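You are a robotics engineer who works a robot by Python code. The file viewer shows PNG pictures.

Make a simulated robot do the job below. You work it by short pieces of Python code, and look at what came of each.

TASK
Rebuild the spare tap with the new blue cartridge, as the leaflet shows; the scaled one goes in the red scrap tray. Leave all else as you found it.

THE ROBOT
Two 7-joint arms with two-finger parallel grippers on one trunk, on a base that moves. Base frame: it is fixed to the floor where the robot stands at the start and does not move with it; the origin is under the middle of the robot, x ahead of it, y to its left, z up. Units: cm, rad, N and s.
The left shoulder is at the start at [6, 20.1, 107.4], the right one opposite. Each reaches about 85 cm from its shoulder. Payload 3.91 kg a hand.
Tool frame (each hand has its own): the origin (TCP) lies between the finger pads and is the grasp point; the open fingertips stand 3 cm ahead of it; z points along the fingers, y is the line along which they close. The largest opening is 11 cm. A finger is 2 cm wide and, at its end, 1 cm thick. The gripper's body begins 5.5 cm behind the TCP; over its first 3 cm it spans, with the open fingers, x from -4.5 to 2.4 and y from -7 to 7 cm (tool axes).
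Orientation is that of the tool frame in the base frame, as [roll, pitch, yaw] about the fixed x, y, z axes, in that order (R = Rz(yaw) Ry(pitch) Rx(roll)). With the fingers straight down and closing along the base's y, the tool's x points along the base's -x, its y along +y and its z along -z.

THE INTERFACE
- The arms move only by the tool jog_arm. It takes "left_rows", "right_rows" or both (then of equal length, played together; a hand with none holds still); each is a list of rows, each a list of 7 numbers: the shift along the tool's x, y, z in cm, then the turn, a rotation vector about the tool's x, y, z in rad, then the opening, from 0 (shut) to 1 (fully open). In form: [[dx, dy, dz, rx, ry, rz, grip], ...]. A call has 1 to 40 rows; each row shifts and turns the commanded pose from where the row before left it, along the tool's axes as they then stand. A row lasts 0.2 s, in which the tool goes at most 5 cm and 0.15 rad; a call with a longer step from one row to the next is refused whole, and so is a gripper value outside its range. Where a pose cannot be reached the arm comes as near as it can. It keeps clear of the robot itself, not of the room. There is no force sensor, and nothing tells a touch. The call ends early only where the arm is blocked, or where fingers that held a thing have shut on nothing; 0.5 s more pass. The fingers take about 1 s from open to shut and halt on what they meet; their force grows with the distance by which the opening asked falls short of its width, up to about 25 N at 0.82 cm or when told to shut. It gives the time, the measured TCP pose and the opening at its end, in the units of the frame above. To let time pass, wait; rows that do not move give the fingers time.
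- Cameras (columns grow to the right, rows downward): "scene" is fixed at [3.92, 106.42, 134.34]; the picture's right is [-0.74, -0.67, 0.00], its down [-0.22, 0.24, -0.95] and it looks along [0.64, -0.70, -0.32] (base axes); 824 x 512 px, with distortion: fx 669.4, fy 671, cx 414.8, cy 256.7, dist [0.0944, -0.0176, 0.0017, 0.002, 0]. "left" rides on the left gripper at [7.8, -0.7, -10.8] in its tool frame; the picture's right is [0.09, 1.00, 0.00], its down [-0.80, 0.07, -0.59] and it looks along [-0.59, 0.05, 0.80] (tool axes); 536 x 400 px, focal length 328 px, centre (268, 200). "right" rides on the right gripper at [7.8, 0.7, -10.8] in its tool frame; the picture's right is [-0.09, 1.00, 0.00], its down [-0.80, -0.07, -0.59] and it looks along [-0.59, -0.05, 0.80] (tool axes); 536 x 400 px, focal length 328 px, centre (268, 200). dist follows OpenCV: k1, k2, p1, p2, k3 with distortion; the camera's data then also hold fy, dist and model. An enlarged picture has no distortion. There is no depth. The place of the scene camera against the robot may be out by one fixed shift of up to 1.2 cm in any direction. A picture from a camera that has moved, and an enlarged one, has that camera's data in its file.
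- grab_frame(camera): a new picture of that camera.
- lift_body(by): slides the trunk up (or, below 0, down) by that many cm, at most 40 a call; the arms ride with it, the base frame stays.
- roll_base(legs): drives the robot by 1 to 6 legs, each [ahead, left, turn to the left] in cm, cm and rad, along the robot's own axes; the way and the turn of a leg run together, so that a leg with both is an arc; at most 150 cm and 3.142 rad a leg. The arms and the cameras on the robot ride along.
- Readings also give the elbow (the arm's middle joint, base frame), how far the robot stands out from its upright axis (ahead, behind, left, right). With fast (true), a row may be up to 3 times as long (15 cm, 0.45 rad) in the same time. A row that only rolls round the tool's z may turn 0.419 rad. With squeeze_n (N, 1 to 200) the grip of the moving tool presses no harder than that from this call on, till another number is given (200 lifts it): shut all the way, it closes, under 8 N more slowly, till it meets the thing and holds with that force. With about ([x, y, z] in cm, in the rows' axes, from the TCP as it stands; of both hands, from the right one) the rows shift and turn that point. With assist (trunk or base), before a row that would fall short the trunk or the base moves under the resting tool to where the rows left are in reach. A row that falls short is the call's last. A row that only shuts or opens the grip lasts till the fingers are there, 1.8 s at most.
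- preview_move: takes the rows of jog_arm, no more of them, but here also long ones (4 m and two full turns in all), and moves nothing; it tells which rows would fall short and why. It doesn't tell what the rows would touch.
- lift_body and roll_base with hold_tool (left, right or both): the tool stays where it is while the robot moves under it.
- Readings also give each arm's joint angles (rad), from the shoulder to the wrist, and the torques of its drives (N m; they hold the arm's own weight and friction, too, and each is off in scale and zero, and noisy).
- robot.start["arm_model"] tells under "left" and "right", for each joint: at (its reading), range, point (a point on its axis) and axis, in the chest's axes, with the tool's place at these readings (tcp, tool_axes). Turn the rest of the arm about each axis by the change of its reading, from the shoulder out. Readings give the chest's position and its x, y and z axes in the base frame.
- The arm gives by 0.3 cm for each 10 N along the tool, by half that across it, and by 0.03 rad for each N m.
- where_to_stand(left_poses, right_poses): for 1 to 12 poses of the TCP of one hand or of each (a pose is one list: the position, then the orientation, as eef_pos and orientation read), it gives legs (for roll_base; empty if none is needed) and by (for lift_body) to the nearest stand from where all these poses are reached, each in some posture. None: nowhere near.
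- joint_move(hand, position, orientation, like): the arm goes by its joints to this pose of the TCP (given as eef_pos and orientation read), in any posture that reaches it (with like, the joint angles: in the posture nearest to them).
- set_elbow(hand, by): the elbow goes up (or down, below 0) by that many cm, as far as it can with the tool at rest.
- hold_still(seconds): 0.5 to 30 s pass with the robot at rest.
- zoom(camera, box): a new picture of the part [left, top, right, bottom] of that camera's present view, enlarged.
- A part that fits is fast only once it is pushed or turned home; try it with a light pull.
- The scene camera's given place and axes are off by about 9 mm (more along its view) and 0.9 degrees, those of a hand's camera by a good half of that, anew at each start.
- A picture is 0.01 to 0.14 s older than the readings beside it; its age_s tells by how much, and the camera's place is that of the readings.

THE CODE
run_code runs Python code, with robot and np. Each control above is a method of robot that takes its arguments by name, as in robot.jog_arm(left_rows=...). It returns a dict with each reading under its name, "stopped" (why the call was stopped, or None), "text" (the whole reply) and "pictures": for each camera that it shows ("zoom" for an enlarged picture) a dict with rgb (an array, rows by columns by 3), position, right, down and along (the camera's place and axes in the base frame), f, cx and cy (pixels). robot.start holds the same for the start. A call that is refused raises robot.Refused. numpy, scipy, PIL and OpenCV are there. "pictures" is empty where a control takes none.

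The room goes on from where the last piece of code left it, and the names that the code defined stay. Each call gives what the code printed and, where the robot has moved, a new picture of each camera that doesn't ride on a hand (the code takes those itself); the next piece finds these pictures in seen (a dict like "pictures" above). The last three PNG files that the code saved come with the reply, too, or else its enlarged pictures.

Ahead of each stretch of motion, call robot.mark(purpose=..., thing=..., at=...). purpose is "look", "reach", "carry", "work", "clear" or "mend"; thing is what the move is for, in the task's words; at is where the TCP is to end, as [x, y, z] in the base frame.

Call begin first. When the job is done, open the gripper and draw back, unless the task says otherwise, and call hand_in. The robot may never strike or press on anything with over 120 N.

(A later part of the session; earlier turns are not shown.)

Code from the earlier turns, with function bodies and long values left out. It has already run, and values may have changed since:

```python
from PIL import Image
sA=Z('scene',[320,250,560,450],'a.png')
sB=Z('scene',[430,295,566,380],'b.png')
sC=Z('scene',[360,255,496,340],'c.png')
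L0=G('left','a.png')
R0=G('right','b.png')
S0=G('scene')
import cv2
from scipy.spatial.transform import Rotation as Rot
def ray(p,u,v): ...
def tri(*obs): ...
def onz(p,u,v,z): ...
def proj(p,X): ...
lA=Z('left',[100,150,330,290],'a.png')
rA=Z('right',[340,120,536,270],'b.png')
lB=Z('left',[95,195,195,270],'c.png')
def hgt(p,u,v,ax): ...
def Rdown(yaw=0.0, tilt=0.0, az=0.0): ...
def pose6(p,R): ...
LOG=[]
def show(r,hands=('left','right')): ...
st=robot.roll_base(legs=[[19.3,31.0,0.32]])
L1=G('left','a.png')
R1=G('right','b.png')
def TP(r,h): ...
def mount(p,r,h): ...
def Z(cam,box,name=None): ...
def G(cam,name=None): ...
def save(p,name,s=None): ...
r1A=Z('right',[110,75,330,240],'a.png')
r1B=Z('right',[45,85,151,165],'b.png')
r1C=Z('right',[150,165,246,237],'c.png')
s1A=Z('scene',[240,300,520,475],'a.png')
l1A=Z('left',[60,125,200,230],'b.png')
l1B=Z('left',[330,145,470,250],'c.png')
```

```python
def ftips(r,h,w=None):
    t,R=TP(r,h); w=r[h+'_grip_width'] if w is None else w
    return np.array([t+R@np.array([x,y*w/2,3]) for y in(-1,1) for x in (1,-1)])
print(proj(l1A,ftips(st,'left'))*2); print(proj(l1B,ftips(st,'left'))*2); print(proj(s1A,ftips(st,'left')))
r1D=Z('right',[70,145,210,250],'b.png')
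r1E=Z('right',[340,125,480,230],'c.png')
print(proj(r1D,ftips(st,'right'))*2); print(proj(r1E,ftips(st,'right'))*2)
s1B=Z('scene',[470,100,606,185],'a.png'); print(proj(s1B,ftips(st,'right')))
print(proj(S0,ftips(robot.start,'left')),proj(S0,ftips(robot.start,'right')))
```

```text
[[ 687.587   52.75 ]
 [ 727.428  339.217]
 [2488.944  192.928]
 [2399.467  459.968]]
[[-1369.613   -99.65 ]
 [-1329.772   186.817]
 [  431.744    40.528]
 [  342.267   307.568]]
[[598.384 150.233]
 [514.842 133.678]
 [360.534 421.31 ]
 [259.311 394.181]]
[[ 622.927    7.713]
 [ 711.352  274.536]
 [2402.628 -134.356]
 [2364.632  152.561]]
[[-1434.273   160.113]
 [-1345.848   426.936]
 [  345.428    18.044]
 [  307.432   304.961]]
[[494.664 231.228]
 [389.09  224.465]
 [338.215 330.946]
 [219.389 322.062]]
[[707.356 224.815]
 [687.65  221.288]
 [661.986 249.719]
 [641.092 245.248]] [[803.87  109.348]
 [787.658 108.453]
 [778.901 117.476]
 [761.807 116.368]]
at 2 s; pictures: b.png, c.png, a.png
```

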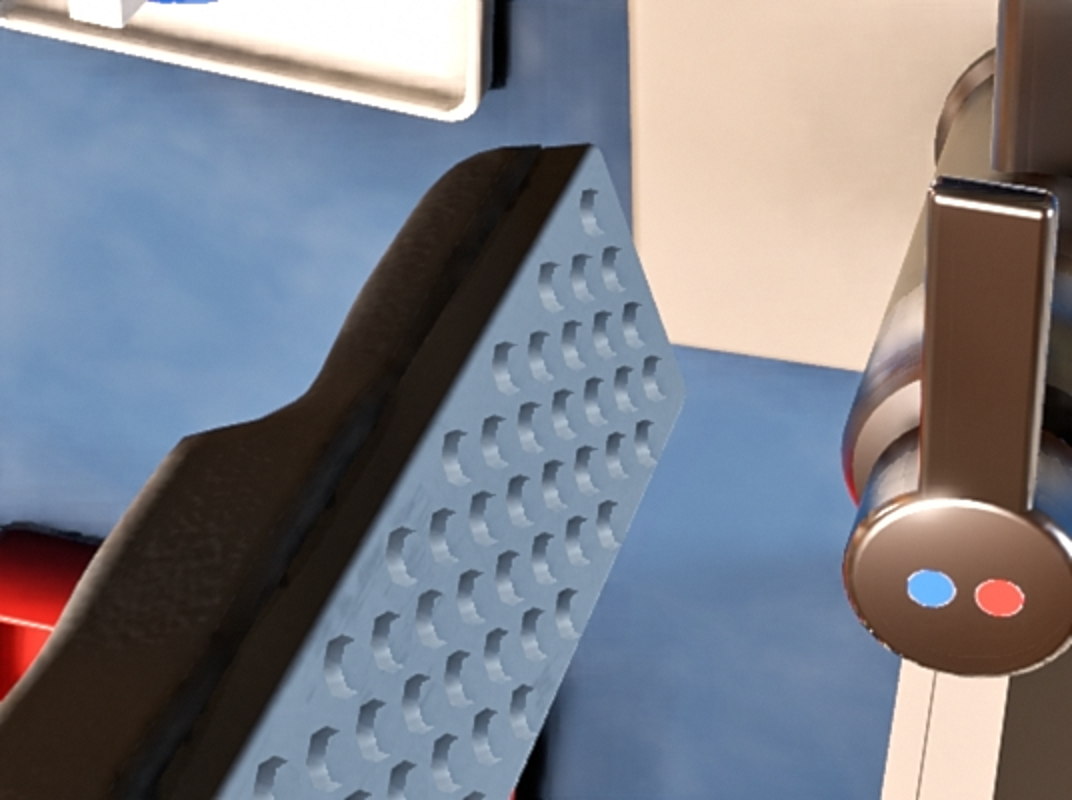

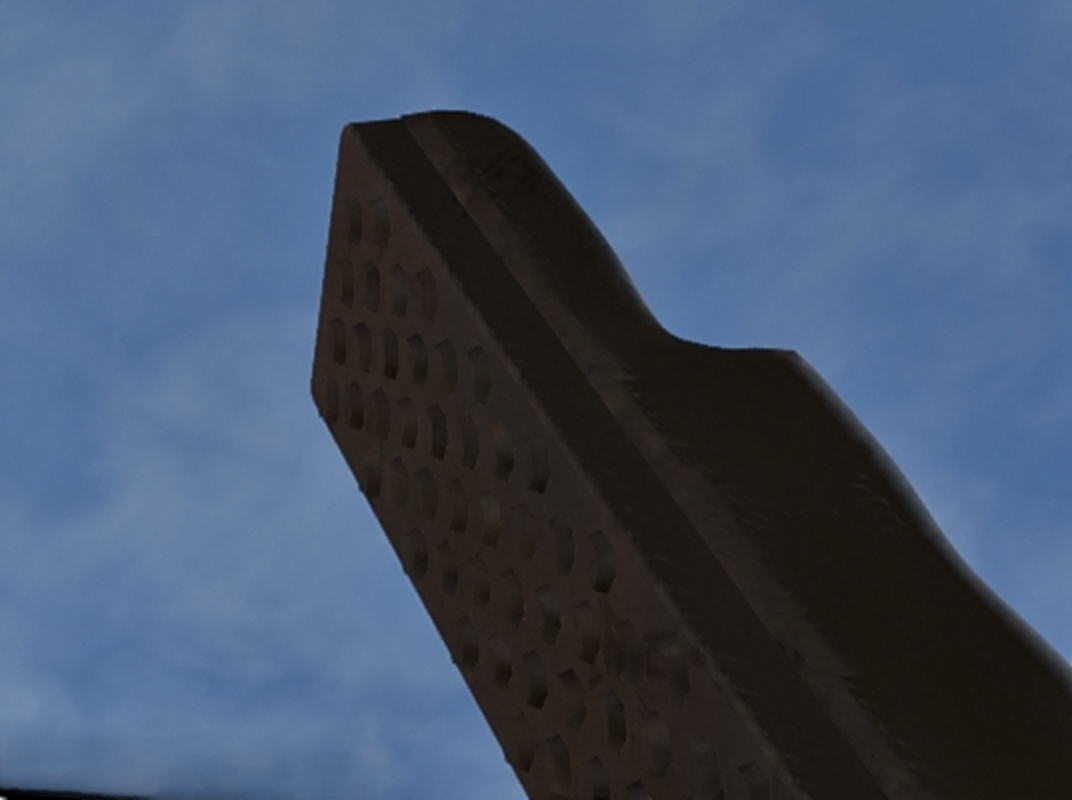

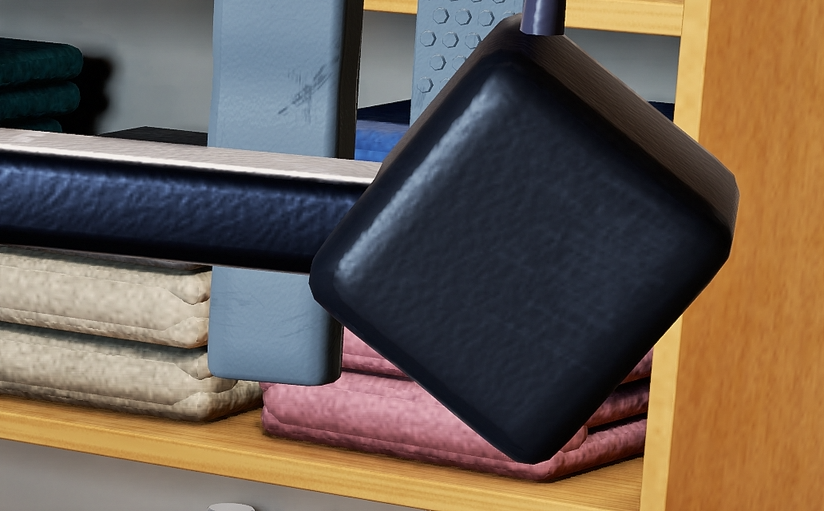

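```python
from scipy.optimize import least_squares
def orth(M):
    U,_,V=np.linalg.svd(M);return U@V
def camR(p): return orth(np.array([p['right'],p['down'],p['along']],float).T)
MN={'left':(np.array([7.78,-0.7,-10.9]),orth(np.array([[0.088,-0.802,-0.591],[0.996,0.071,0.052],[0,-0.594,0.805]]))),
    'right':(np.array([7.78,0.7,-10.9]),orth(np.array([[-0.088,-0.802,-0.591],[0.996,-0.071,-0.052],[0,-0.594,0.805]])))}
OBS=[]
def ob(p,name,u,v,s=1,sig=2.0): OBS.append((p,name,u/s,v/s,sig/s))
HP={}  # (time,hand)-> list of pose estimates
def key(r,h): return (r['time_s'],h)
def reg(p):
    h=p['cam'];r=p['st'];Rc=camR(p);R=Rc@MN[h][1].T;t=np.array(p['position'])-R@MN[h][0]
    HP.setdefault(key(r,h),{})['pic']=(t,R);HP[key(r,h)]['read']=TP(r,h)
def hp0(r,h):
    d=HP.setdefault(key(r,h),{});d['read']=TP(r,h)
    return np.mean([v[0] for v in d.values()],0),orth(np.mean([v[1] for v in d.values()],0))
def rv(v): return cv2.Rodrigues(np.asarray(v,float))[0]
CAL={'scene':np.zeros(6),'left':np.zeros(6),'right':np.zeros(6)};PN={};LM={}
def hp(r,h,pn=None):
    t,R=hp0(r,h);d=(PN if pn is None else pn).get(key(r,h),np.zeros(6));return t+d[:3],rv(d[3:])@R
def cpose(p,cal=None,pn=None,tr=None):
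    cal=CAL if cal is None else cal;c=p['cam'];d=cal[c]
    if c=='scene': return np.array(p['position'])+d[:3],rv(d[3:])@SR
    t,R=hp(p['st'],c,pn) if tr is None else tr
    return t+R@(MN[c][0]+d[:3]),R@rv(d[3:])@MN[c][1]
SR=camR(S0)
def C(p,cal=None,pn=None,tr=None):
    if p['cam']!='scene' and 'pic' not in HP.get(key(p['st'],p['cam']),{}): reg(p)
    o,R=cpose(p,cal,pn,tr);q=dict(p);q['position']=o;q['right'],q['down'],q['along']=R.T;return q
def CT(p): return C(p,tr=(np.zeros(3),np.eye(3)))
EXTRA=[]
def BA(verbose=True):
    for o in OBS:
        if o[0]['cam']!='scene': reg(o[0])
    keys=sorted({key(o[0]['st'],o[0]['cam']) for o in OBS if o[0]['cam']!='scene'}|{key(o[0]['st'],o[1][0]) for o in OBS if not isinstance(o[1],str)})
    names=sorted({o[1] for o in OBS if isinstance(o[1],str)})
    for n in names:
        if n not in LM:
            oo=[(C(o[0]),o[2],o[3]) for o in OBS if o[1]==n]
            LM[n]=tri(*oo)[0] if len(oo)>1 else onz(*oo[0],86)
    def unpack(x):
        cal={c:x[6*i:6*i+6] for i,c in enumerate(('scene','left','right'))}
        pn={k:x[18+6*i:24+6*i] for i,k in enumerate(keys)};b=18+6*len(keys)
        return cal,pn,{n:x[b+3*i:b+3*i+3] for i,n in enumerate(names)}
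    def res(x):
        cal,pn,lm=unpack(x);out=[];cache={}
        for p,n,u,v,sig in OBS:
            if id(p) not in cache: cache[id(p)]=C(p,cal,pn)
            q=cache[id(p)]
            if isinstance(n,str): e=proj(q,lm[n])-[u,v]
            else:
                t,R=hp(p['st'],n[0],pn)
                if len(n)==4: e=proj(q,t+R@np.array(n[1:]))-[u,v]
                else:
                    a,b=proj(q,[t+R@np.array([n[1],n[2],3]),t+R@np.array([n[1],n[2],0])]);dd=(b-a)/np.linalg.norm(b-a)
                    e=np.array([dd[0]*(v-a[1])-dd[1]*(u-a[0]),0])
            out+=list(e/sig)
        out+=list(cal['scene']/[.8,.8,.8,.011,.011,.011])
        for h in('left','right'): out+=list(cal[h]/[.35,.35,.35,.006,.006,.006])
        for k in keys: out+=list(pn[k]/[.06,.06,.06,.0015,.0015,.0015])
        for f in EXTRA: out+=list(np.atleast_1d(f(lm)))
        return np.array(out)
    x0=np.concatenate([CAL[c] for c in('scene','left','right')]+[PN.get(k,np.zeros(6)) for k in keys]+[LM[n] for n in names])
    s=least_squares(res,x0,loss='soft_l1',f_scale=2.0,x_scale='jac',max_nfev=25)
    cal,pn,lm=unpack(s.x);CAL.update(cal);PN.update(pn);LM.update(lm)
    sd=np.sqrt(np.diag(np.linalg.pinv(s.jac.T@s.jac)));_,_,lsd=unpack(sd)
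    if verbose:
        print('cost',s.cost,len(s.fun)-len(x0))
        for c in CAL: print(c,CAL[c][:3],CAL[c][3:]*1000)
        for n in names: print(n,LM[n],lsd[n])
        for i,o in enumerate(OBS):
            e=s.fun[2*i:2*i+2]
            if np.abs(e).max()>2: print('big',o[0]['cam'],o[0]['st']['time_s'],o[1],e)
for h,pa,pb,pts in (('left',l1A,l1B,[(635,124),(675,392),(342,117),(256,365),(178,797),(452,790),None,(435,797)]),('right',r1D,r1E,[(593,140),(690,395),(346,120),(310,395),(220,797),(516,790),None,(529,797)])):
    ob(pa,(h,1,-5.5,3),*pts[0],2,5);ob(pa,(h,-1,-5.5,3),*pts[1],2,5);ob(pb,(h,1,5.5,3),*pts[2],2,5);ob(pb,(h,-1,5.5,3),*pts[3],2,5)
    ob(pa,(h,1,-5.5),*pts[4],2,5);ob(pa,(h,-1,-5.5),*pts[5],2,5);ob(pb,(h,-1,5.5),*pts[7],2,5)
ob(s1A,('left',1,-5.5,3),591,182);ob(s1A,('left',-1,-5.5,3),509,165);ob(s1A,('left',1,5.5,3),340,461,1,3)
ob(sA,'pFL',371,450);ob(lA,'pFL',486,192);ob(r1A,'pFL',835,196,2,3)
ob(sA,'pFR',591,305);ob(lA,'pFR',202,178);ob(rA,'pFR',281,109);ob(r1A,'pFR',203,82,2,3)
ob(sA,'pBL',126,331);ob(r1A,'pBL',738,631,2,3)
ob(sB,'stem',416,88);ob(rA,'stem',149,270);ob(r1B,'stem',377,602,2,3)
ob(sB,'rib',465,258,1,3);ob(lB,'rib',223,226);ob(rA,'rib',134,209);ob(r1B,'rib',495,372,2,4)
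ob(sC,'red',292.5,107.5,1,1);ob(r1C,'red',567,650,2,2);ob(sC,'blue',326.5,94.5,1,1);ob(r1C,'blue',468,636,2,2)
ob(S0,'tc',644,335,1,1);ob(R0,'tc',252,140,1,1)
EXTRA.append(lambda lm:[(lm['pFL'][2]-lm['pFR'][2])/.03,(lm['pFL'][2]-lm['pBL'][2])/.03,(lm['red'][2]-lm['blue'][2])/.02])
import time;t0=time.time();BA();print(time.time()-t0)
```

```text
cost 19.257924431434667 57
scene [-0.241 -0.505  0.654] [-3.08   4.135 11.58 ]
left [ 0.517  0.242 -0.006] [-5.688  1.858 -8.095]
right [0.318 0.051 0.393] [-10.272   2.017  12.229]
blue [ 64.445  40.396 102.203] [0.165 0.127 0.136]
pBL [71.132 51.16  86.732] [0.282 0.197 0.177]
pFL [53.191 50.577 86.729] [0.185 0.154 0.175]
pFR [53.833 30.655 86.721] [0.186 0.177 0.176]
red [ 64.418  41.587 102.203] [0.164 0.126 0.136]
rib [60.781 21.764 86.461] [0.222 0.206 0.212]
stem [62.68  21.698 90.891] [0.214 0.203 0.194]
tc [47.922 -1.751 83.158] [0.269 0.27  0.343]
2.553349256515503
at 2 s; pictures: none, as the robot has not moved
```

```python
from scipy.spatial.transform import Slerp
CMD={h:[*hp(st,h),1.0] for h in('left','right')}
HIST=[]
def dense(h,wps,blend=3.0):
    # wps: list of (pos,R,grip); returns dense samples of a path with rounded corners
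    P=[CMD[h][0]]+[np.array(w[0],float) for w in wps];Rs=[CMD[h][1]]+[w[1] for w in wps];g=[CMD[h][2]]+[w[2] for w in wps]
    L=[max(np.linalg.norm(P[i+1]-P[i]),Rot.from_matrix(Rs[i].T@Rs[i+1]).magnitude()*33,1e-3) for i in range(len(wps))]
    s=np.r_[0,np.cumsum(L)];sl=Slerp(s,Rot.from_matrix(Rs));P=np.array(P)
    lin=lambda u:np.array([np.interp(u,s,P[:,k]) for k in range(3)])
    def f(u):
        u=min(max(u,0),s[-1]);p=lin(u)
        for i in range(1,len(s)-1):
            b=min(blend,L[i-1]/2,L[i]/2)
            if abs(u-s[i])<b:
                a=(u-s[i]+b)/(2*b);p=(1-a)**2*lin(s[i]-b)+2*a*(1-a)*P[i]+a*a*lin(s[i]+b)
        return p,sl(u).as_matrix(),float(np.interp(u,s,g))
    return f,s[-1]
def prof(n,k=3):
    v=np.array([min(i+1,n-i,k) for i in range(n)],float);return np.cumsum(v)/v.sum()
def torows(h,poses):
    t,R,_=CMD[h];rows=[]
    for p,Q,g in poses:
        rows.append([float(x) for x in np.r_[R.T@(p-t),Rot.from_matrix(R.T@Q).as_rotvec(),min(1,max(0,g))]]);t,R=p,Q
    return rows
def plan(v=4.0,blend=3.0,**kw):
    fs={h:dense(h,w,blend) for h,w in kw.items()};Lm=max(L for f,L in fs.values());n=1
    while np.diff(np.r_[0,prof(n)]).max()*Lm>v: n+=1
    return {h:[f(u*L) for u in prof(n)] for h,(f,L) in fs.items()}
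def report(r):
    print('t',r['time_s'],'stopped',r['stopped'],'chest',r['chest position'])
    for h in('left','right'):
        t,R=TP(r,h)
        print(h,t,'w',r[h+'_grip_width'],'| read-cmd',t-CMD[h][0],Rot.from_matrix(R@CMD[h][1].T).as_rotvec()*1000,'\n    q',r[h+'_joint angles'],'tau',r[h+'_joint torques'])
def play(ps,preview=False,quiet=False,**kw):
    global st
    rows={h+'_rows':torows(h,p) for h,p in ps.items()}
    if preview: print(robot.preview_move(**rows)['text']);return
    st=robot.jog_arm(**rows,**kw)
    for h,p in ps.items(): CMD[h]=[np.array(p[-1][0],float),p[-1][1],p[-1][2]]
    HIST.append((st,{h:list(CMD[h]) for h in CMD}))
    if not quiet: report(st)
    if st['stopped']: print(st['text']); raise RuntimeError('stopped: '+str(st['stopped']))
    return st
YAW=0.032
ps=plan(left=[([61,44,113],Rdown(YAW),0.7),([64.4,41,109],Rdown(YAW),0.7)],right=[([51,19,114],Rdown(0.6),1.0)])
print(len(ps['left']));play(ps,preview=True)
robot.mark(purpose='reach',thing='lever',at=[64.4,41,102.9])
play(ps)
L2=G('left','a.png');R2=G('right','b.png')
```

```text
17
every row is in reach
t 6.8 stopped None chest [14.11, 33.87, 107.3]
left [ 64.43  40.78 109.01] w 7.7 | read-cmd [ 0.03 -0.22  0.01] [0.461 4.017 1.591] 
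    q [-0.454, 0.956, 0.496, 0.984, -0.637, 1.564, 0.628] tau [-5.42, -17.22, 3.64, -5.26, -0.02, 0.14, -0.02]
right [ 50.82  18.73 113.87] w 10.98 | read-cmd [-0.18 -0.27 -0.13] [ 1.576  2.289 -0.409] 
    q [-1.23, -0.316, -0.831, 1.941, -0.543, 1.581, 0.201] tau [-1.08, 5.09, 2.91, -5.76, -0.01, -0.04, -0.07]
at 7 s; pictures: scene, a.png, b.png
```

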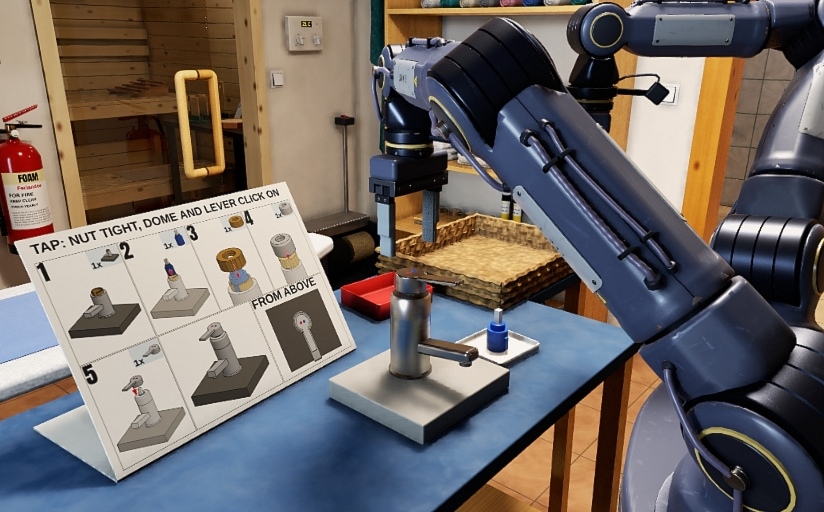

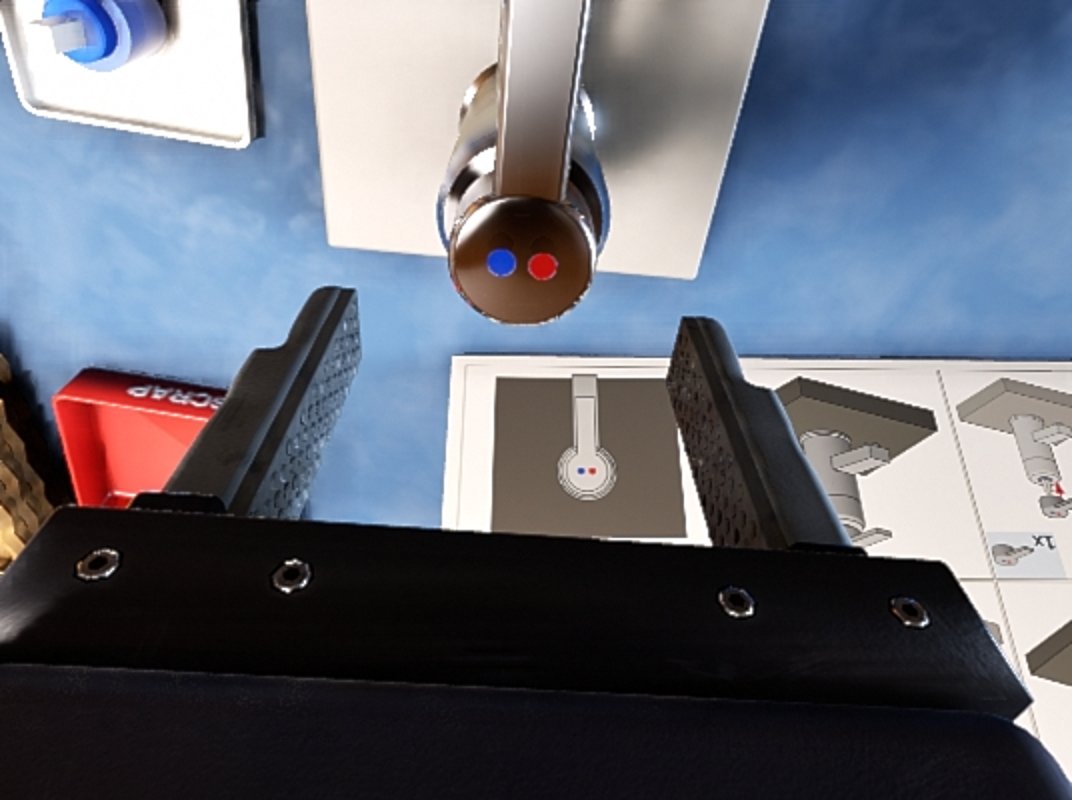

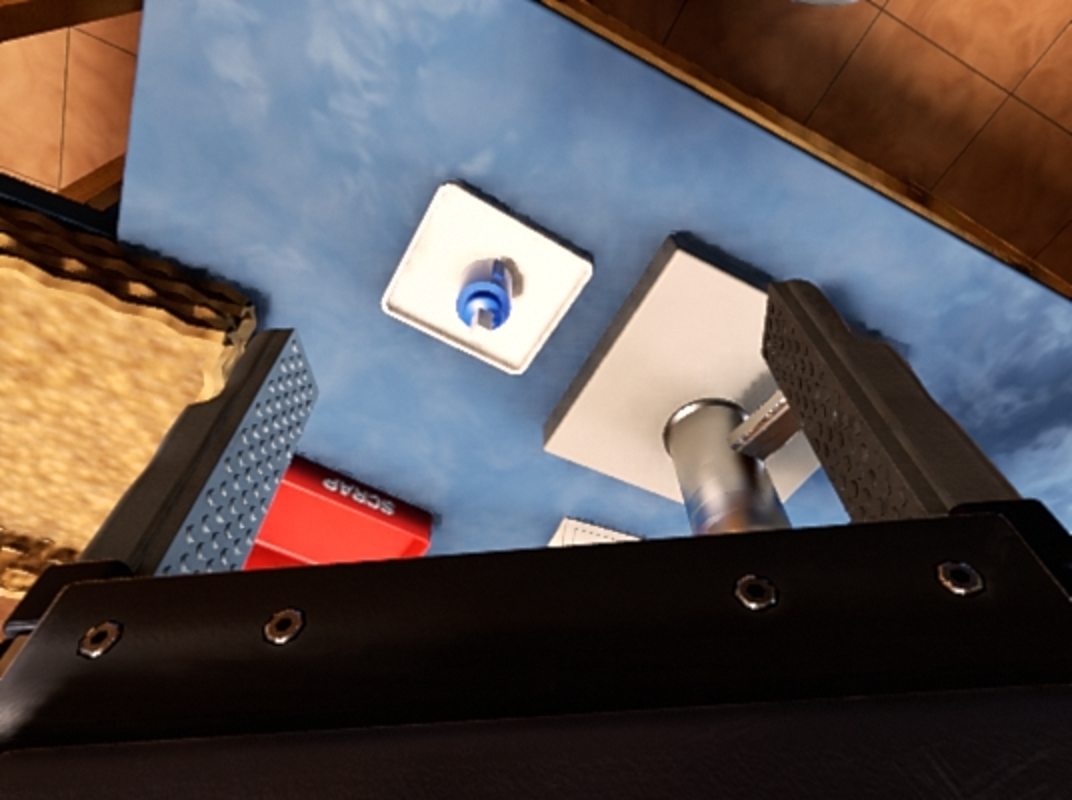

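```python
l2A=Z('left',[150,20,370,185],'a.png')
s2A=Z('scene',[350,215,486,300],'b.png')
r2A=Z('right',[185,85,375,235],'c.png')
def dots(p):
    im=p['rgb'].astype(float);out={}
    for n in('red','blue'):
        u,v=proj(C(p),LM[n]);r=0.45*p['f']/np.linalg.norm(LM[n]-C(p)['position'])
        m=(im[...,0]-np.maximum(im[...,1],im[...,2])>80) if n=='red' else (im[...,2]-im[...,0]>70)
        k,lab,stt,cen=cv2.connectedComponentsWithStats(m.astype(np.uint8))
        c=[(np.hypot(*(cen[i]-[u,v])),i) for i in range(1,k) if r*r*.4<stt[i,4]<r*r*6]
        i=min(c)[1];out[n]=cen[i]+0.5;print(n,out[n],'pred',u,v)
    return out
d_l2=dots(l2A);d_s=dots(sC);d_r1=dots(r1C)
print(proj(C(s2A),ftips(st,'left')))
```

```text
red [295.649 274.659] pred 302.3225387301807 285.6949188670929
blue [245.523 269.974] pred 253.43061417474024 281.08583472662156
red [292.761 107.682] pred 292.492644117181 107.4553864170385
blue [326.825  94.877] pred 326.3868850846073 94.44617952930936
red [283.945 324.949] pred 283.50976598076033 324.9789834091275
blue [233.775 318.063] pred 233.9570633233369 317.86439022245884
[[515.234 156.078]
 [450.792 139.579]
 [297.082 233.548]
 [231.713 215.005]]
at 7 s; pictures: a.png, b.png, c.png
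```

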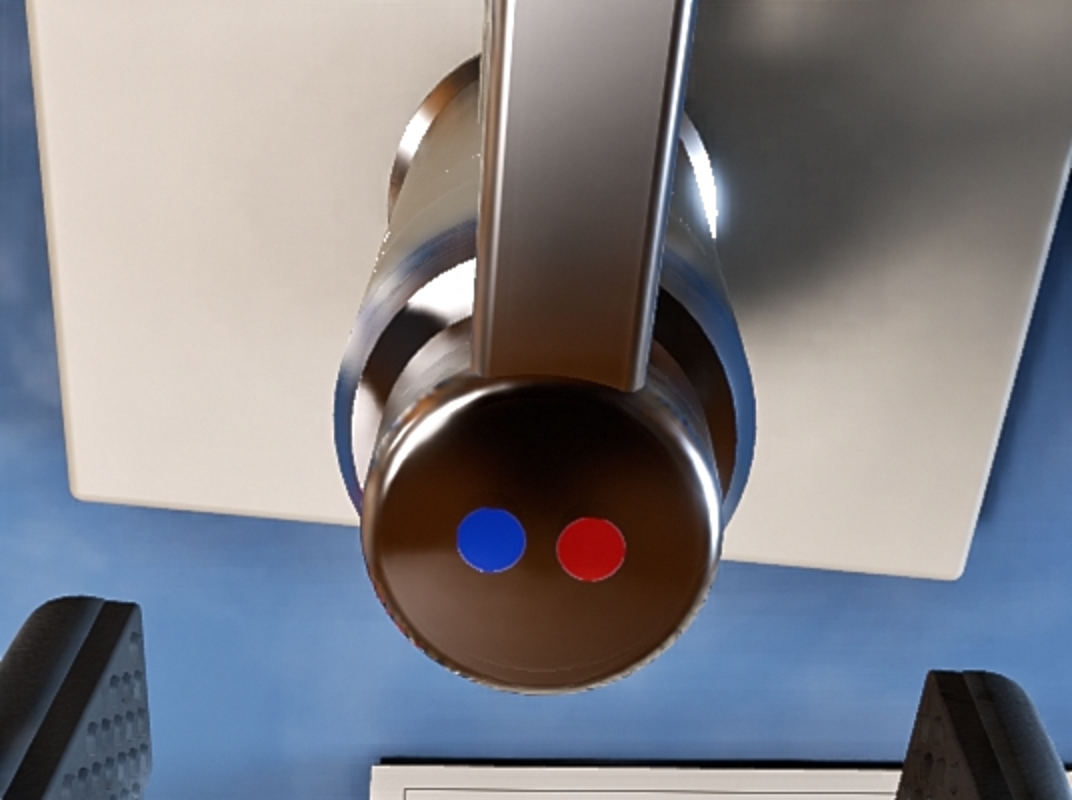

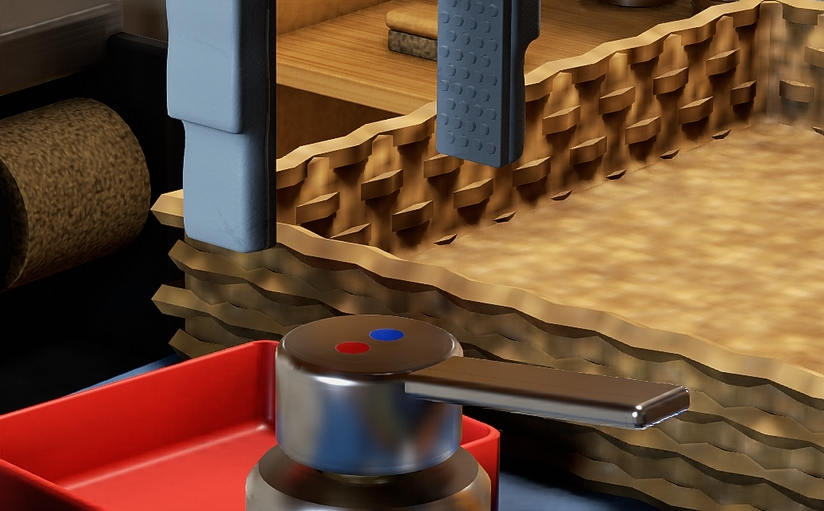

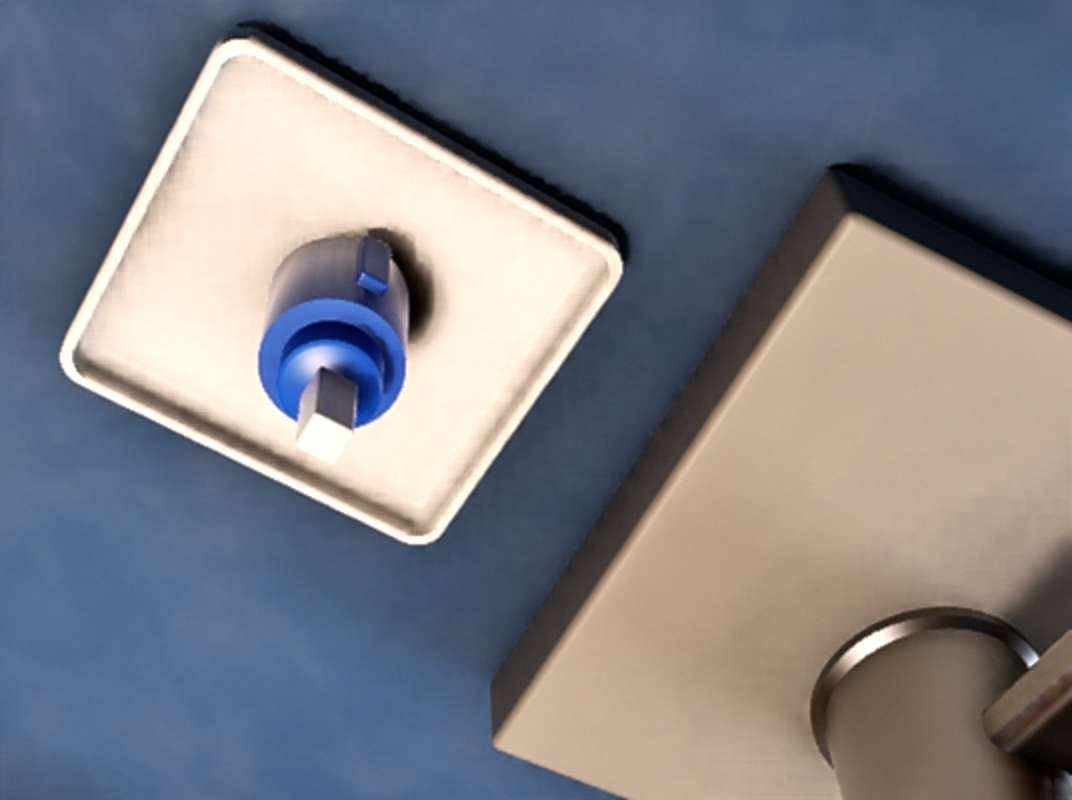

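```python
l2B=Z('left',[0,0,100,75],'a.png')
r2B=Z('right',[198,110,288,177],'b.png')
l2C=Z('left',[15,135,195,270],'c.png')
```

```text
at 7 s; pictures: a.png, b.png, c.png
```

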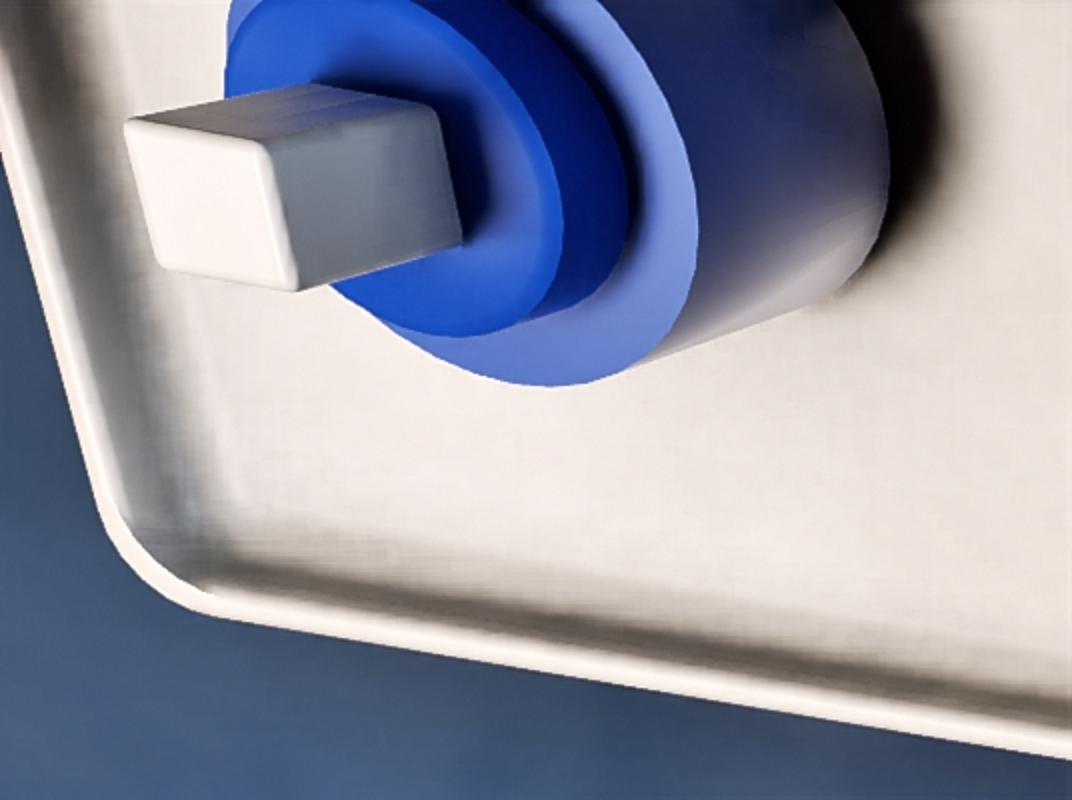

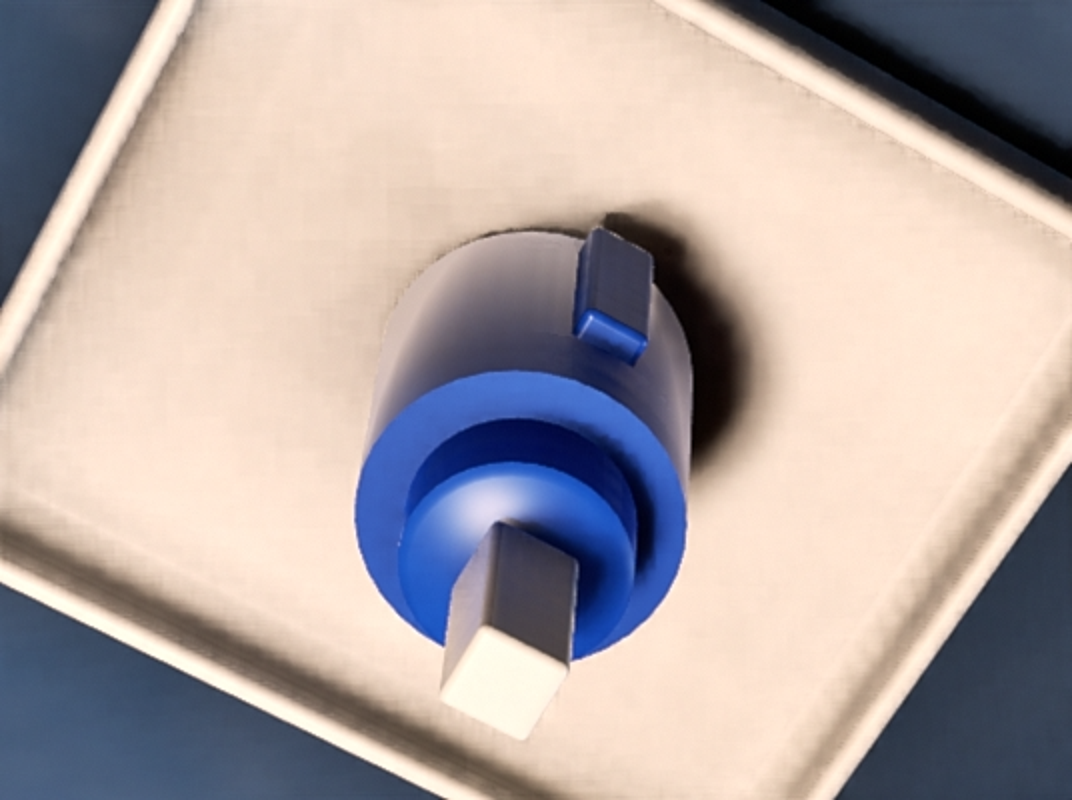

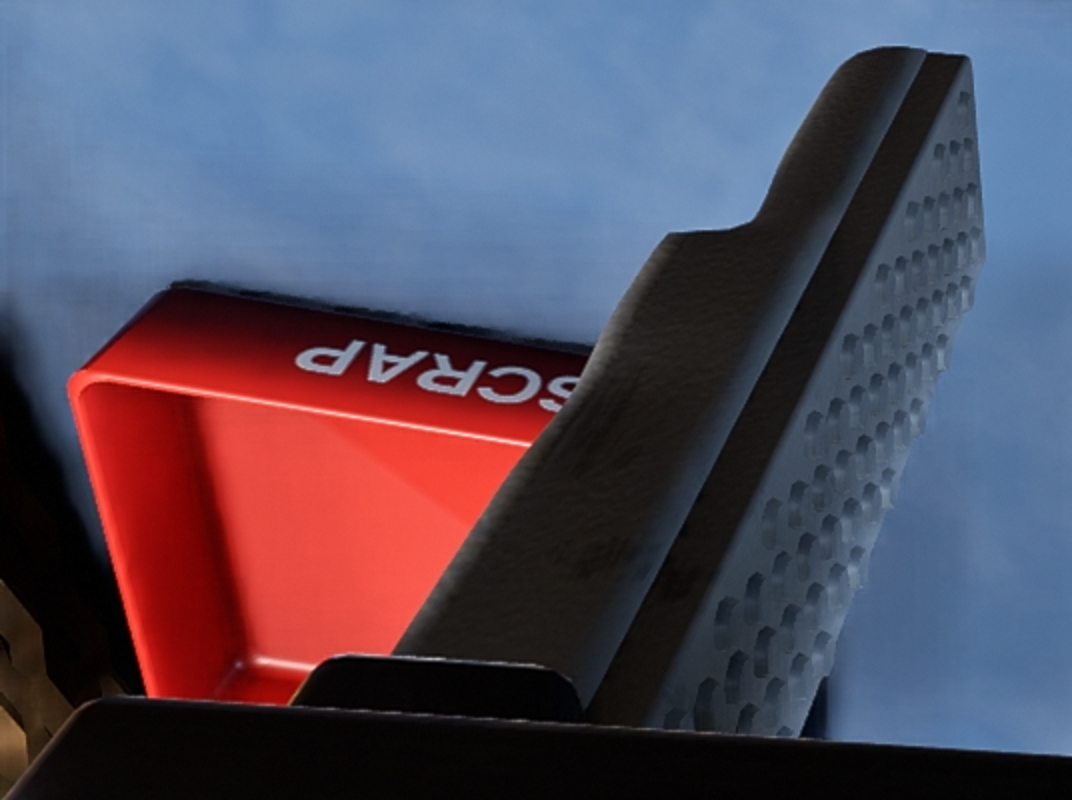

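```python
for n in('red','blue'): ob(l2A,n,*d_l2[n],1,1)
ob(l2A,'pBR',72,499,2,3);ob(l2A,'pBL',962,580,2,3);ob(r2A,'pBR',496,748,2,3);ob(r2A,'pFR',852,212,2,3)
ob(l2B,'stem',213,204,2,4);ob(r2B,'stem',505,683,2,3);ob(r2B,'rib',612,337,2,5)
ob(l2C,('left',1,-3.85,3),970,53,2,4);ob(l2C,('left',-1,-3.85,3),987,260,2,4);ob(l2A,('left',1,3.85,3),931,669,2,3)
ob(s2A,('left',1,-3.85,3),501,168);ob(s2A,('left',-1,-3.85,3),436,152);ob(s2A,('left',1,3.85,3),277,245,1,3)
EXTRA.append(lambda lm:list((lm['pFL']+lm['pBR']-lm['pFR']-lm['pBL'])/.03)+[np.dot(lm['pFL']-lm['pFR'],lm['pBL']-lm['pFL'])/20/.03])
BA()
ax=(LM['red']+LM['blue'])/2;print('axis',ax,'hand',hp(st,'left')[0])
d=LM['pFL']-LM['pFR']+LM['pBL']-LM['pBR'];print('yaw',np.arctan2(-d[0],d[1]),np.linalg.norm(d)/2,np.linalg.norm(LM['pBL']-LM['pFL']))
from PIL import ImageDraw
def circ(c,r,n=72,R=np.eye(3)):
    a=np.linspace(0,2*np.pi,n,endpoint=False);return np.array(c)+(np.stack([r*np.cos(a),r*np.sin(a),0*a],1))@R.T
def overlay(q,sets,name):
    im=Image.fromarray(q['rgb']);s=2 if im.width<600 else 1.5
    im=im.resize((int(im.width*s),int(im.height*s)),Image.BICUBIC);dr=ImageDraw.Draw(im)
    for X,col in zip(sets,['lime','yellow','magenta','cyan','red','white']*4):
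        for u,v in np.atleast_2d(proj(q,X))*s: dr.ellipse([u-1,v-1,u+1,v+1],fill=col)
    im.save(name)
q=C(sC)
for n,(u,v) in dict(top_c=(309,101),top_l=(216,106),top_r=(402,106),levb_l=(217,202),levb_r=(402,202),dome_l=(186,245),dome_r=(430,245),domet_l=(198,226),seam_l=(186,354),seam_r=(429,354)).items(): print(n,hgt(q,u,v,ax))
print(hgt(C(sA),369,497,LM['pFL']),hgt(C(r2A),832/2,167/2,LM['pFR']))
sets=[circ(ax+[0,0,-.15],2.2),circ(ax+[0,0,-2.55],2.2),circ(ax+[0,0,-3.65],2.87),circ(ax+[0,0,-6.45],2.87),circ([ax[0],ax[1],LM['pFL'][2]],3.15)]
overlay(C(sC),sets,'a.png');overlay(C(l2A),sets,'b.png');overlay(C(r1A),sets,'c.png')
```

```text
cost 32.54250744037721 88
scene [ 0.034 -0.52   0.324] [-6.925  1.004  5.255]
left [0.542 0.327 0.005] [-0.607  0.333 -6.511]
right [0.293 0.063 0.361] [-10.945   4.245  14.277]
blue [ 64.106  40.194 102.47 ] [0.065 0.057 0.066]
pBL [70.761 50.864 87.079] [0.117 0.094 0.11 ]
pBR [71.336 31.067 87.076] [0.116 0.095 0.114]
pFL [52.965 50.343 87.073] [0.093 0.091 0.109]
pFR [53.542 30.544 87.068] [0.089 0.09  0.11 ]
red [ 64.08   41.38  102.469] [0.065 0.056 0.066]
rib [60.349 21.731 86.929] [0.101 0.093 0.129]
stem [62.224 21.669 91.279] [0.086 0.083 0.103]
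tc [47.472 -1.615 83.697] [0.2   0.217 0.282]
axis [ 64.093  40.787 102.47 ] hand [ 64.413  40.786 108.982]
yaw 0.029065477518639384 19.806323539913524 17.80345216410236
top_c [ 64.108  40.801 102.473]
top_l [ 65.665  42.312 102.36 ]
top_r [ 62.479  39.367 102.377]
levb_l [65.654 42.302 99.958]
levb_r [62.459 39.35  99.975]
dome_l [66.165 42.831 98.884]
dome_r [61.939 38.923 98.904]
domet_l [65.968 42.624 99.359]
seam_l [66.177 42.843 96.09 ]
seam_r [61.929 38.914 96.109]
[53.006 50.379 84.374] [53.525 30.554 84.391]
at 7 s; pictures: a.png, b.png, c.png
```

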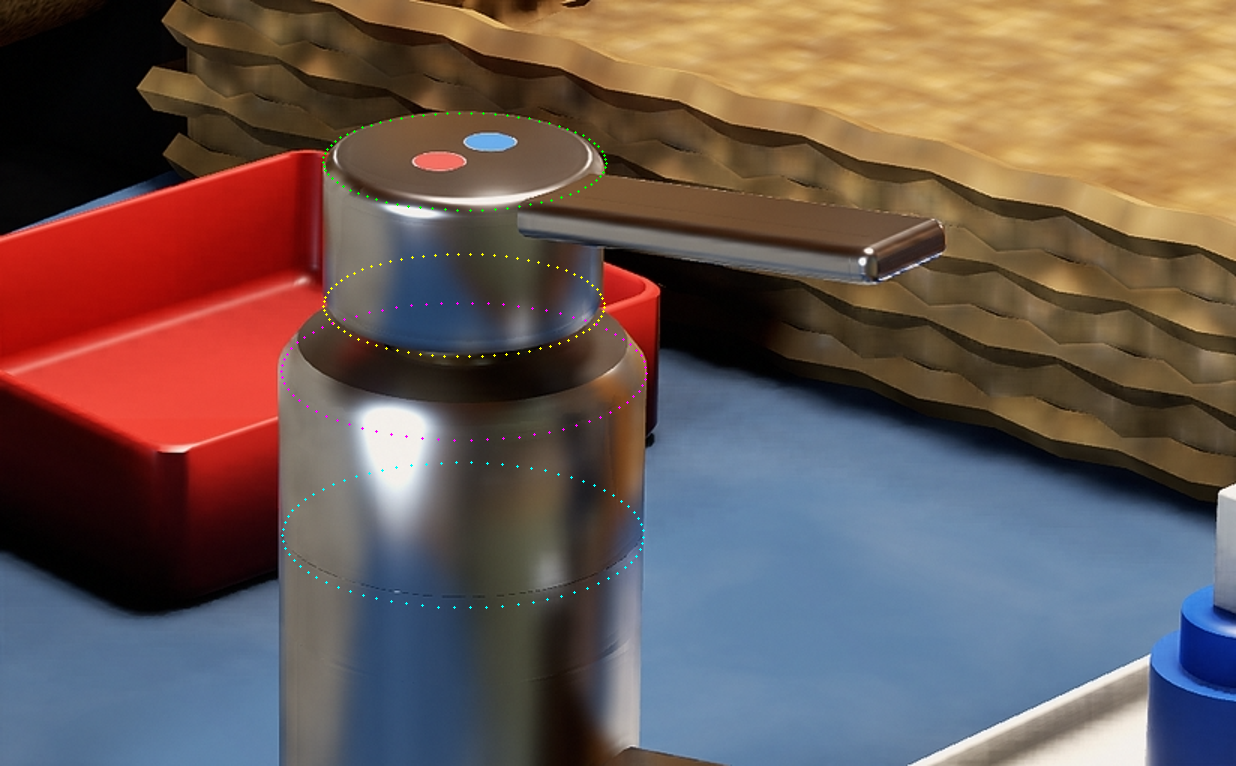

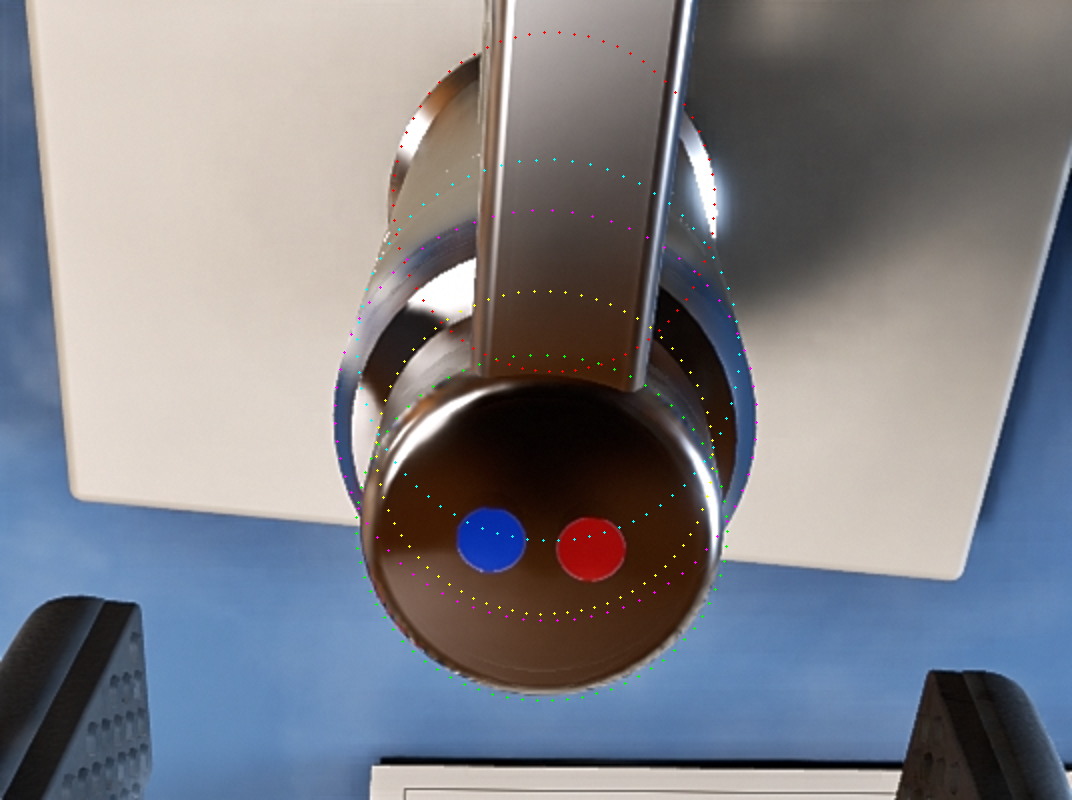

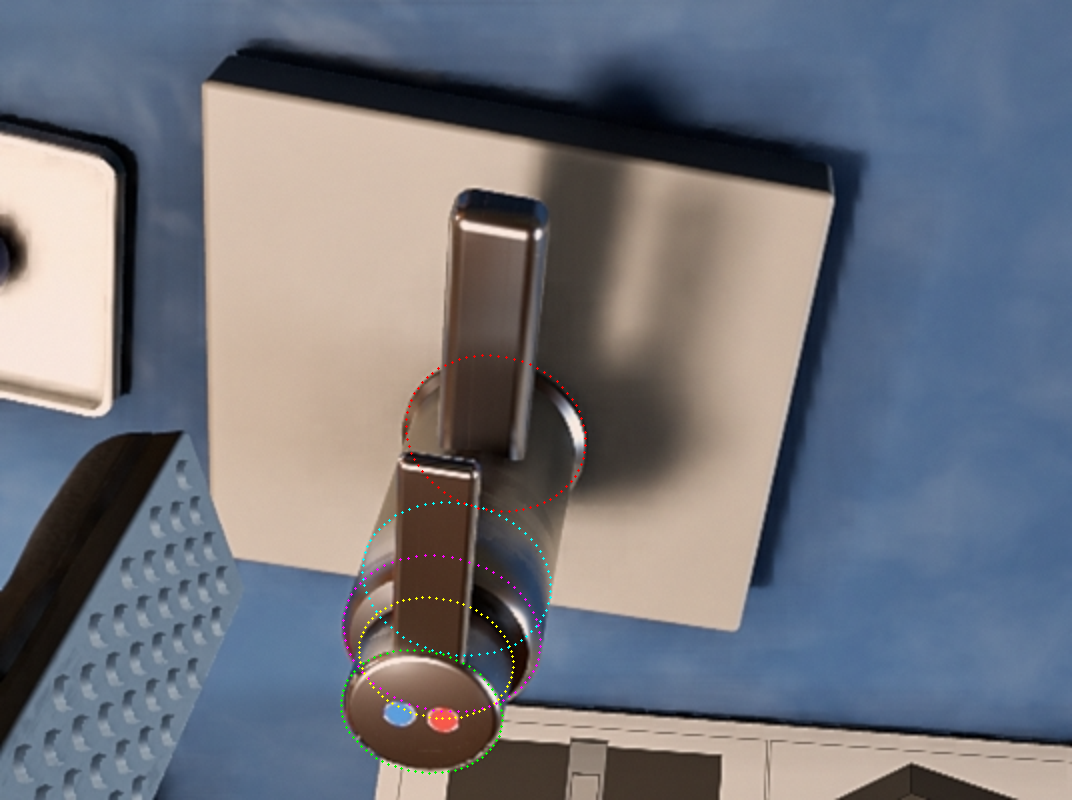

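```python
for h in CMD:
    t,R=hp(st,h);e=Rot.from_matrix(R@CMD[h][1].T).as_rotvec();print(h,t-CMD[h][0],e*1000)
    CMD[h][0]=t.copy();CMD[h][1]=rv(e*0.5)@CMD[h][1]
AX=np.array([64.09,40.79]);YAW=0.029
def A(z,dx=0,dy=0): return np.array([AX[0]+dx,AX[1]+dy,z])
robot.mark(purpose='reach',thing='lever',at=list(A(103.35)))
play(plan(v=2.0,left=[(A(106),Rdown(YAW),0.6),(A(103.35),Rdown(YAW),0.52)]))
l3A=Z('left',[150,100,370,265],'a.png');s3A=Z('scene',[350,240,486,325],'b.png')
d_l3=dots(l3A)
print(proj(C(s3A),ftips(st,'left')))
```

```text
left [ 0.013 -0.214 -0.018] [0.474 2.999 0.6  ]
right [-0.145 -0.243 -0.017] [2.533 1.194 0.072]
t 8.1 stopped None chest [14.12, 33.87, 107.3]
left [ 63.91  40.68 103.25] w 5.7 | read-cmd [-0.18 -0.11 -0.1 ] [ 2.678 -2.924 -0.403] 
    q [-0.415, 0.972, 0.468, 1.138, -0.654, 1.401, 0.668] tau [-4.95, -17.53, 3.91, -4.7, -0.01, 0.0, -0.03]
right [ 50.84  18.72 113.86] w 10.98 | read-cmd [-0.015 -0.037 -0.123] [ 1.96   2.821 -0.445] 
    q [-1.23, -0.316, -0.831, 1.941, -0.543, 1.58, 0.199] tau [-1.08, 4.64, 2.98, -5.68, -0.01, 0.0, -0.06]
Traceback (most recent call last):
  File "code18", line 10, in <module>
    d_l3=dots(l3A)
  File "code15", line 12, in dots
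    i=min(c)[1];out[n]=cen[i]+0.5;print(n,out[n],'pred',u,v)
      ~~~^^^
ValueError: min() iterable argument is empty
at 8 s; pictures: scene, a.png, b.png
```

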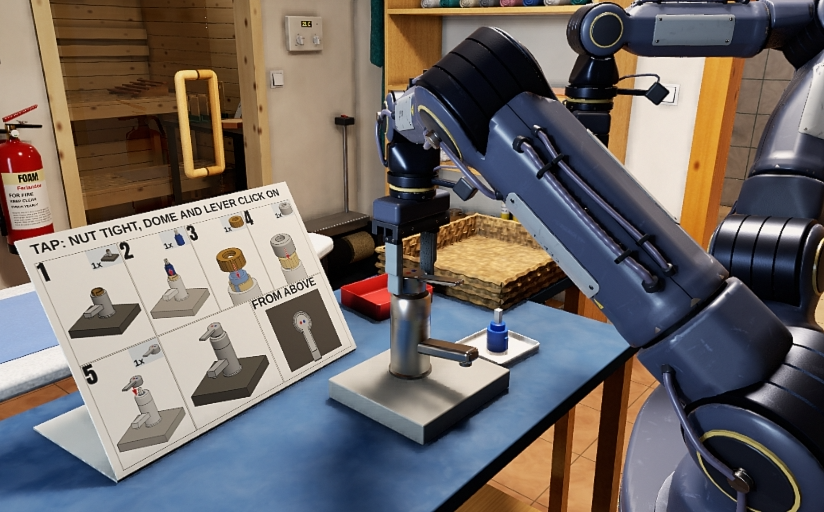

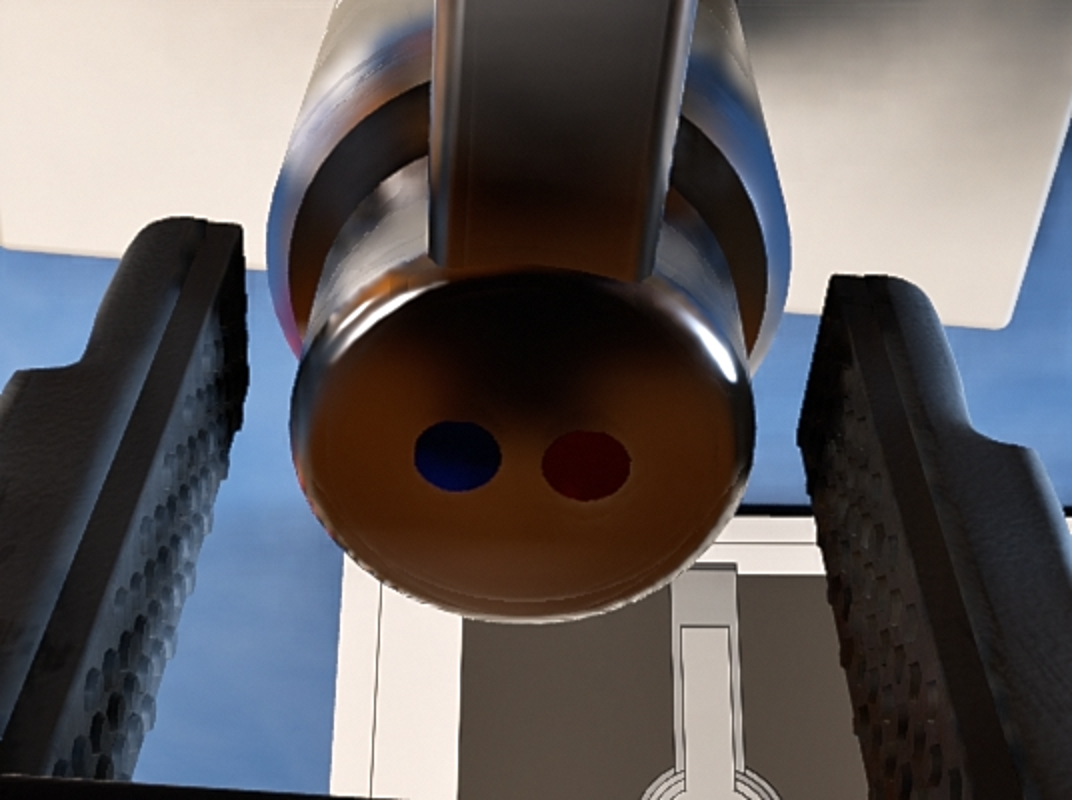

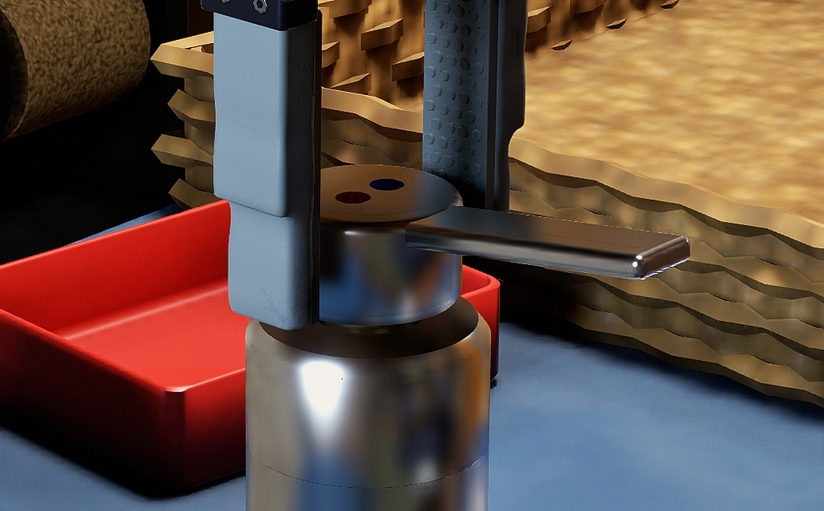

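```python
ob(l3A,'red',586,466,2,2);ob(l3A,'blue',457.5,456,2,2);ob(l3A,'pBL',1007,330,2,3)
ob(l3A,('left',1,-2.85,3),243,223,2,3);ob(l3A,('left',1,2.85,3),832,274,2,3);ob(s3A,('left',1,2.85,3),319,322,1,2)
BA()
def intool(X,h,r=None):
    t,R=hp(st if r is None else r,h);return R.T@(np.array(X)-t)
ax=(LM['red']+LM['blue'])/2;print('axis',ax,'hand',hp(st,'left')[0],intool(ax,'left'),Rot.from_matrix(hp(st,'left')[1]@CMD['left'][1].T).as_rotvec()*1000)
```

```text
cost 38.605526868398485 100
scene [ 0.119 -0.532  0.296] [-7.91   2.44   4.504]
left [0.534 0.343 0.01 ] [ 0.182  1.31  -6.016]
right [0.273 0.071 0.347] [-10.682   5.998  14.825]
blue [ 64.055  40.152 102.442] [0.05  0.045 0.056]
pBL [70.715 50.767 87.046] [0.096 0.079 0.1  ]
pBR [71.268 30.999 87.045] [0.099 0.086 0.105]
pFL [52.925 50.267 87.042] [0.081 0.081 0.099]
pFR [53.48  30.495 87.04 ] [0.078 0.083 0.1  ]
red [ 64.03   41.331 102.439] [0.05  0.045 0.056]
rib [60.273 21.68  86.929] [0.089 0.087 0.12 ]
stem [62.153 21.62  91.276] [0.072 0.076 0.093]
tc [47.37  -1.631 83.75 ] [0.192 0.214 0.276]
axis [ 64.043  40.742 102.441] hand [ 63.978  40.787 103.289] [-0.061 -0.05   0.848] [ 3.593 -2.991  0.281]
at 8 s; pictures: none, as the robot has not moved
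```

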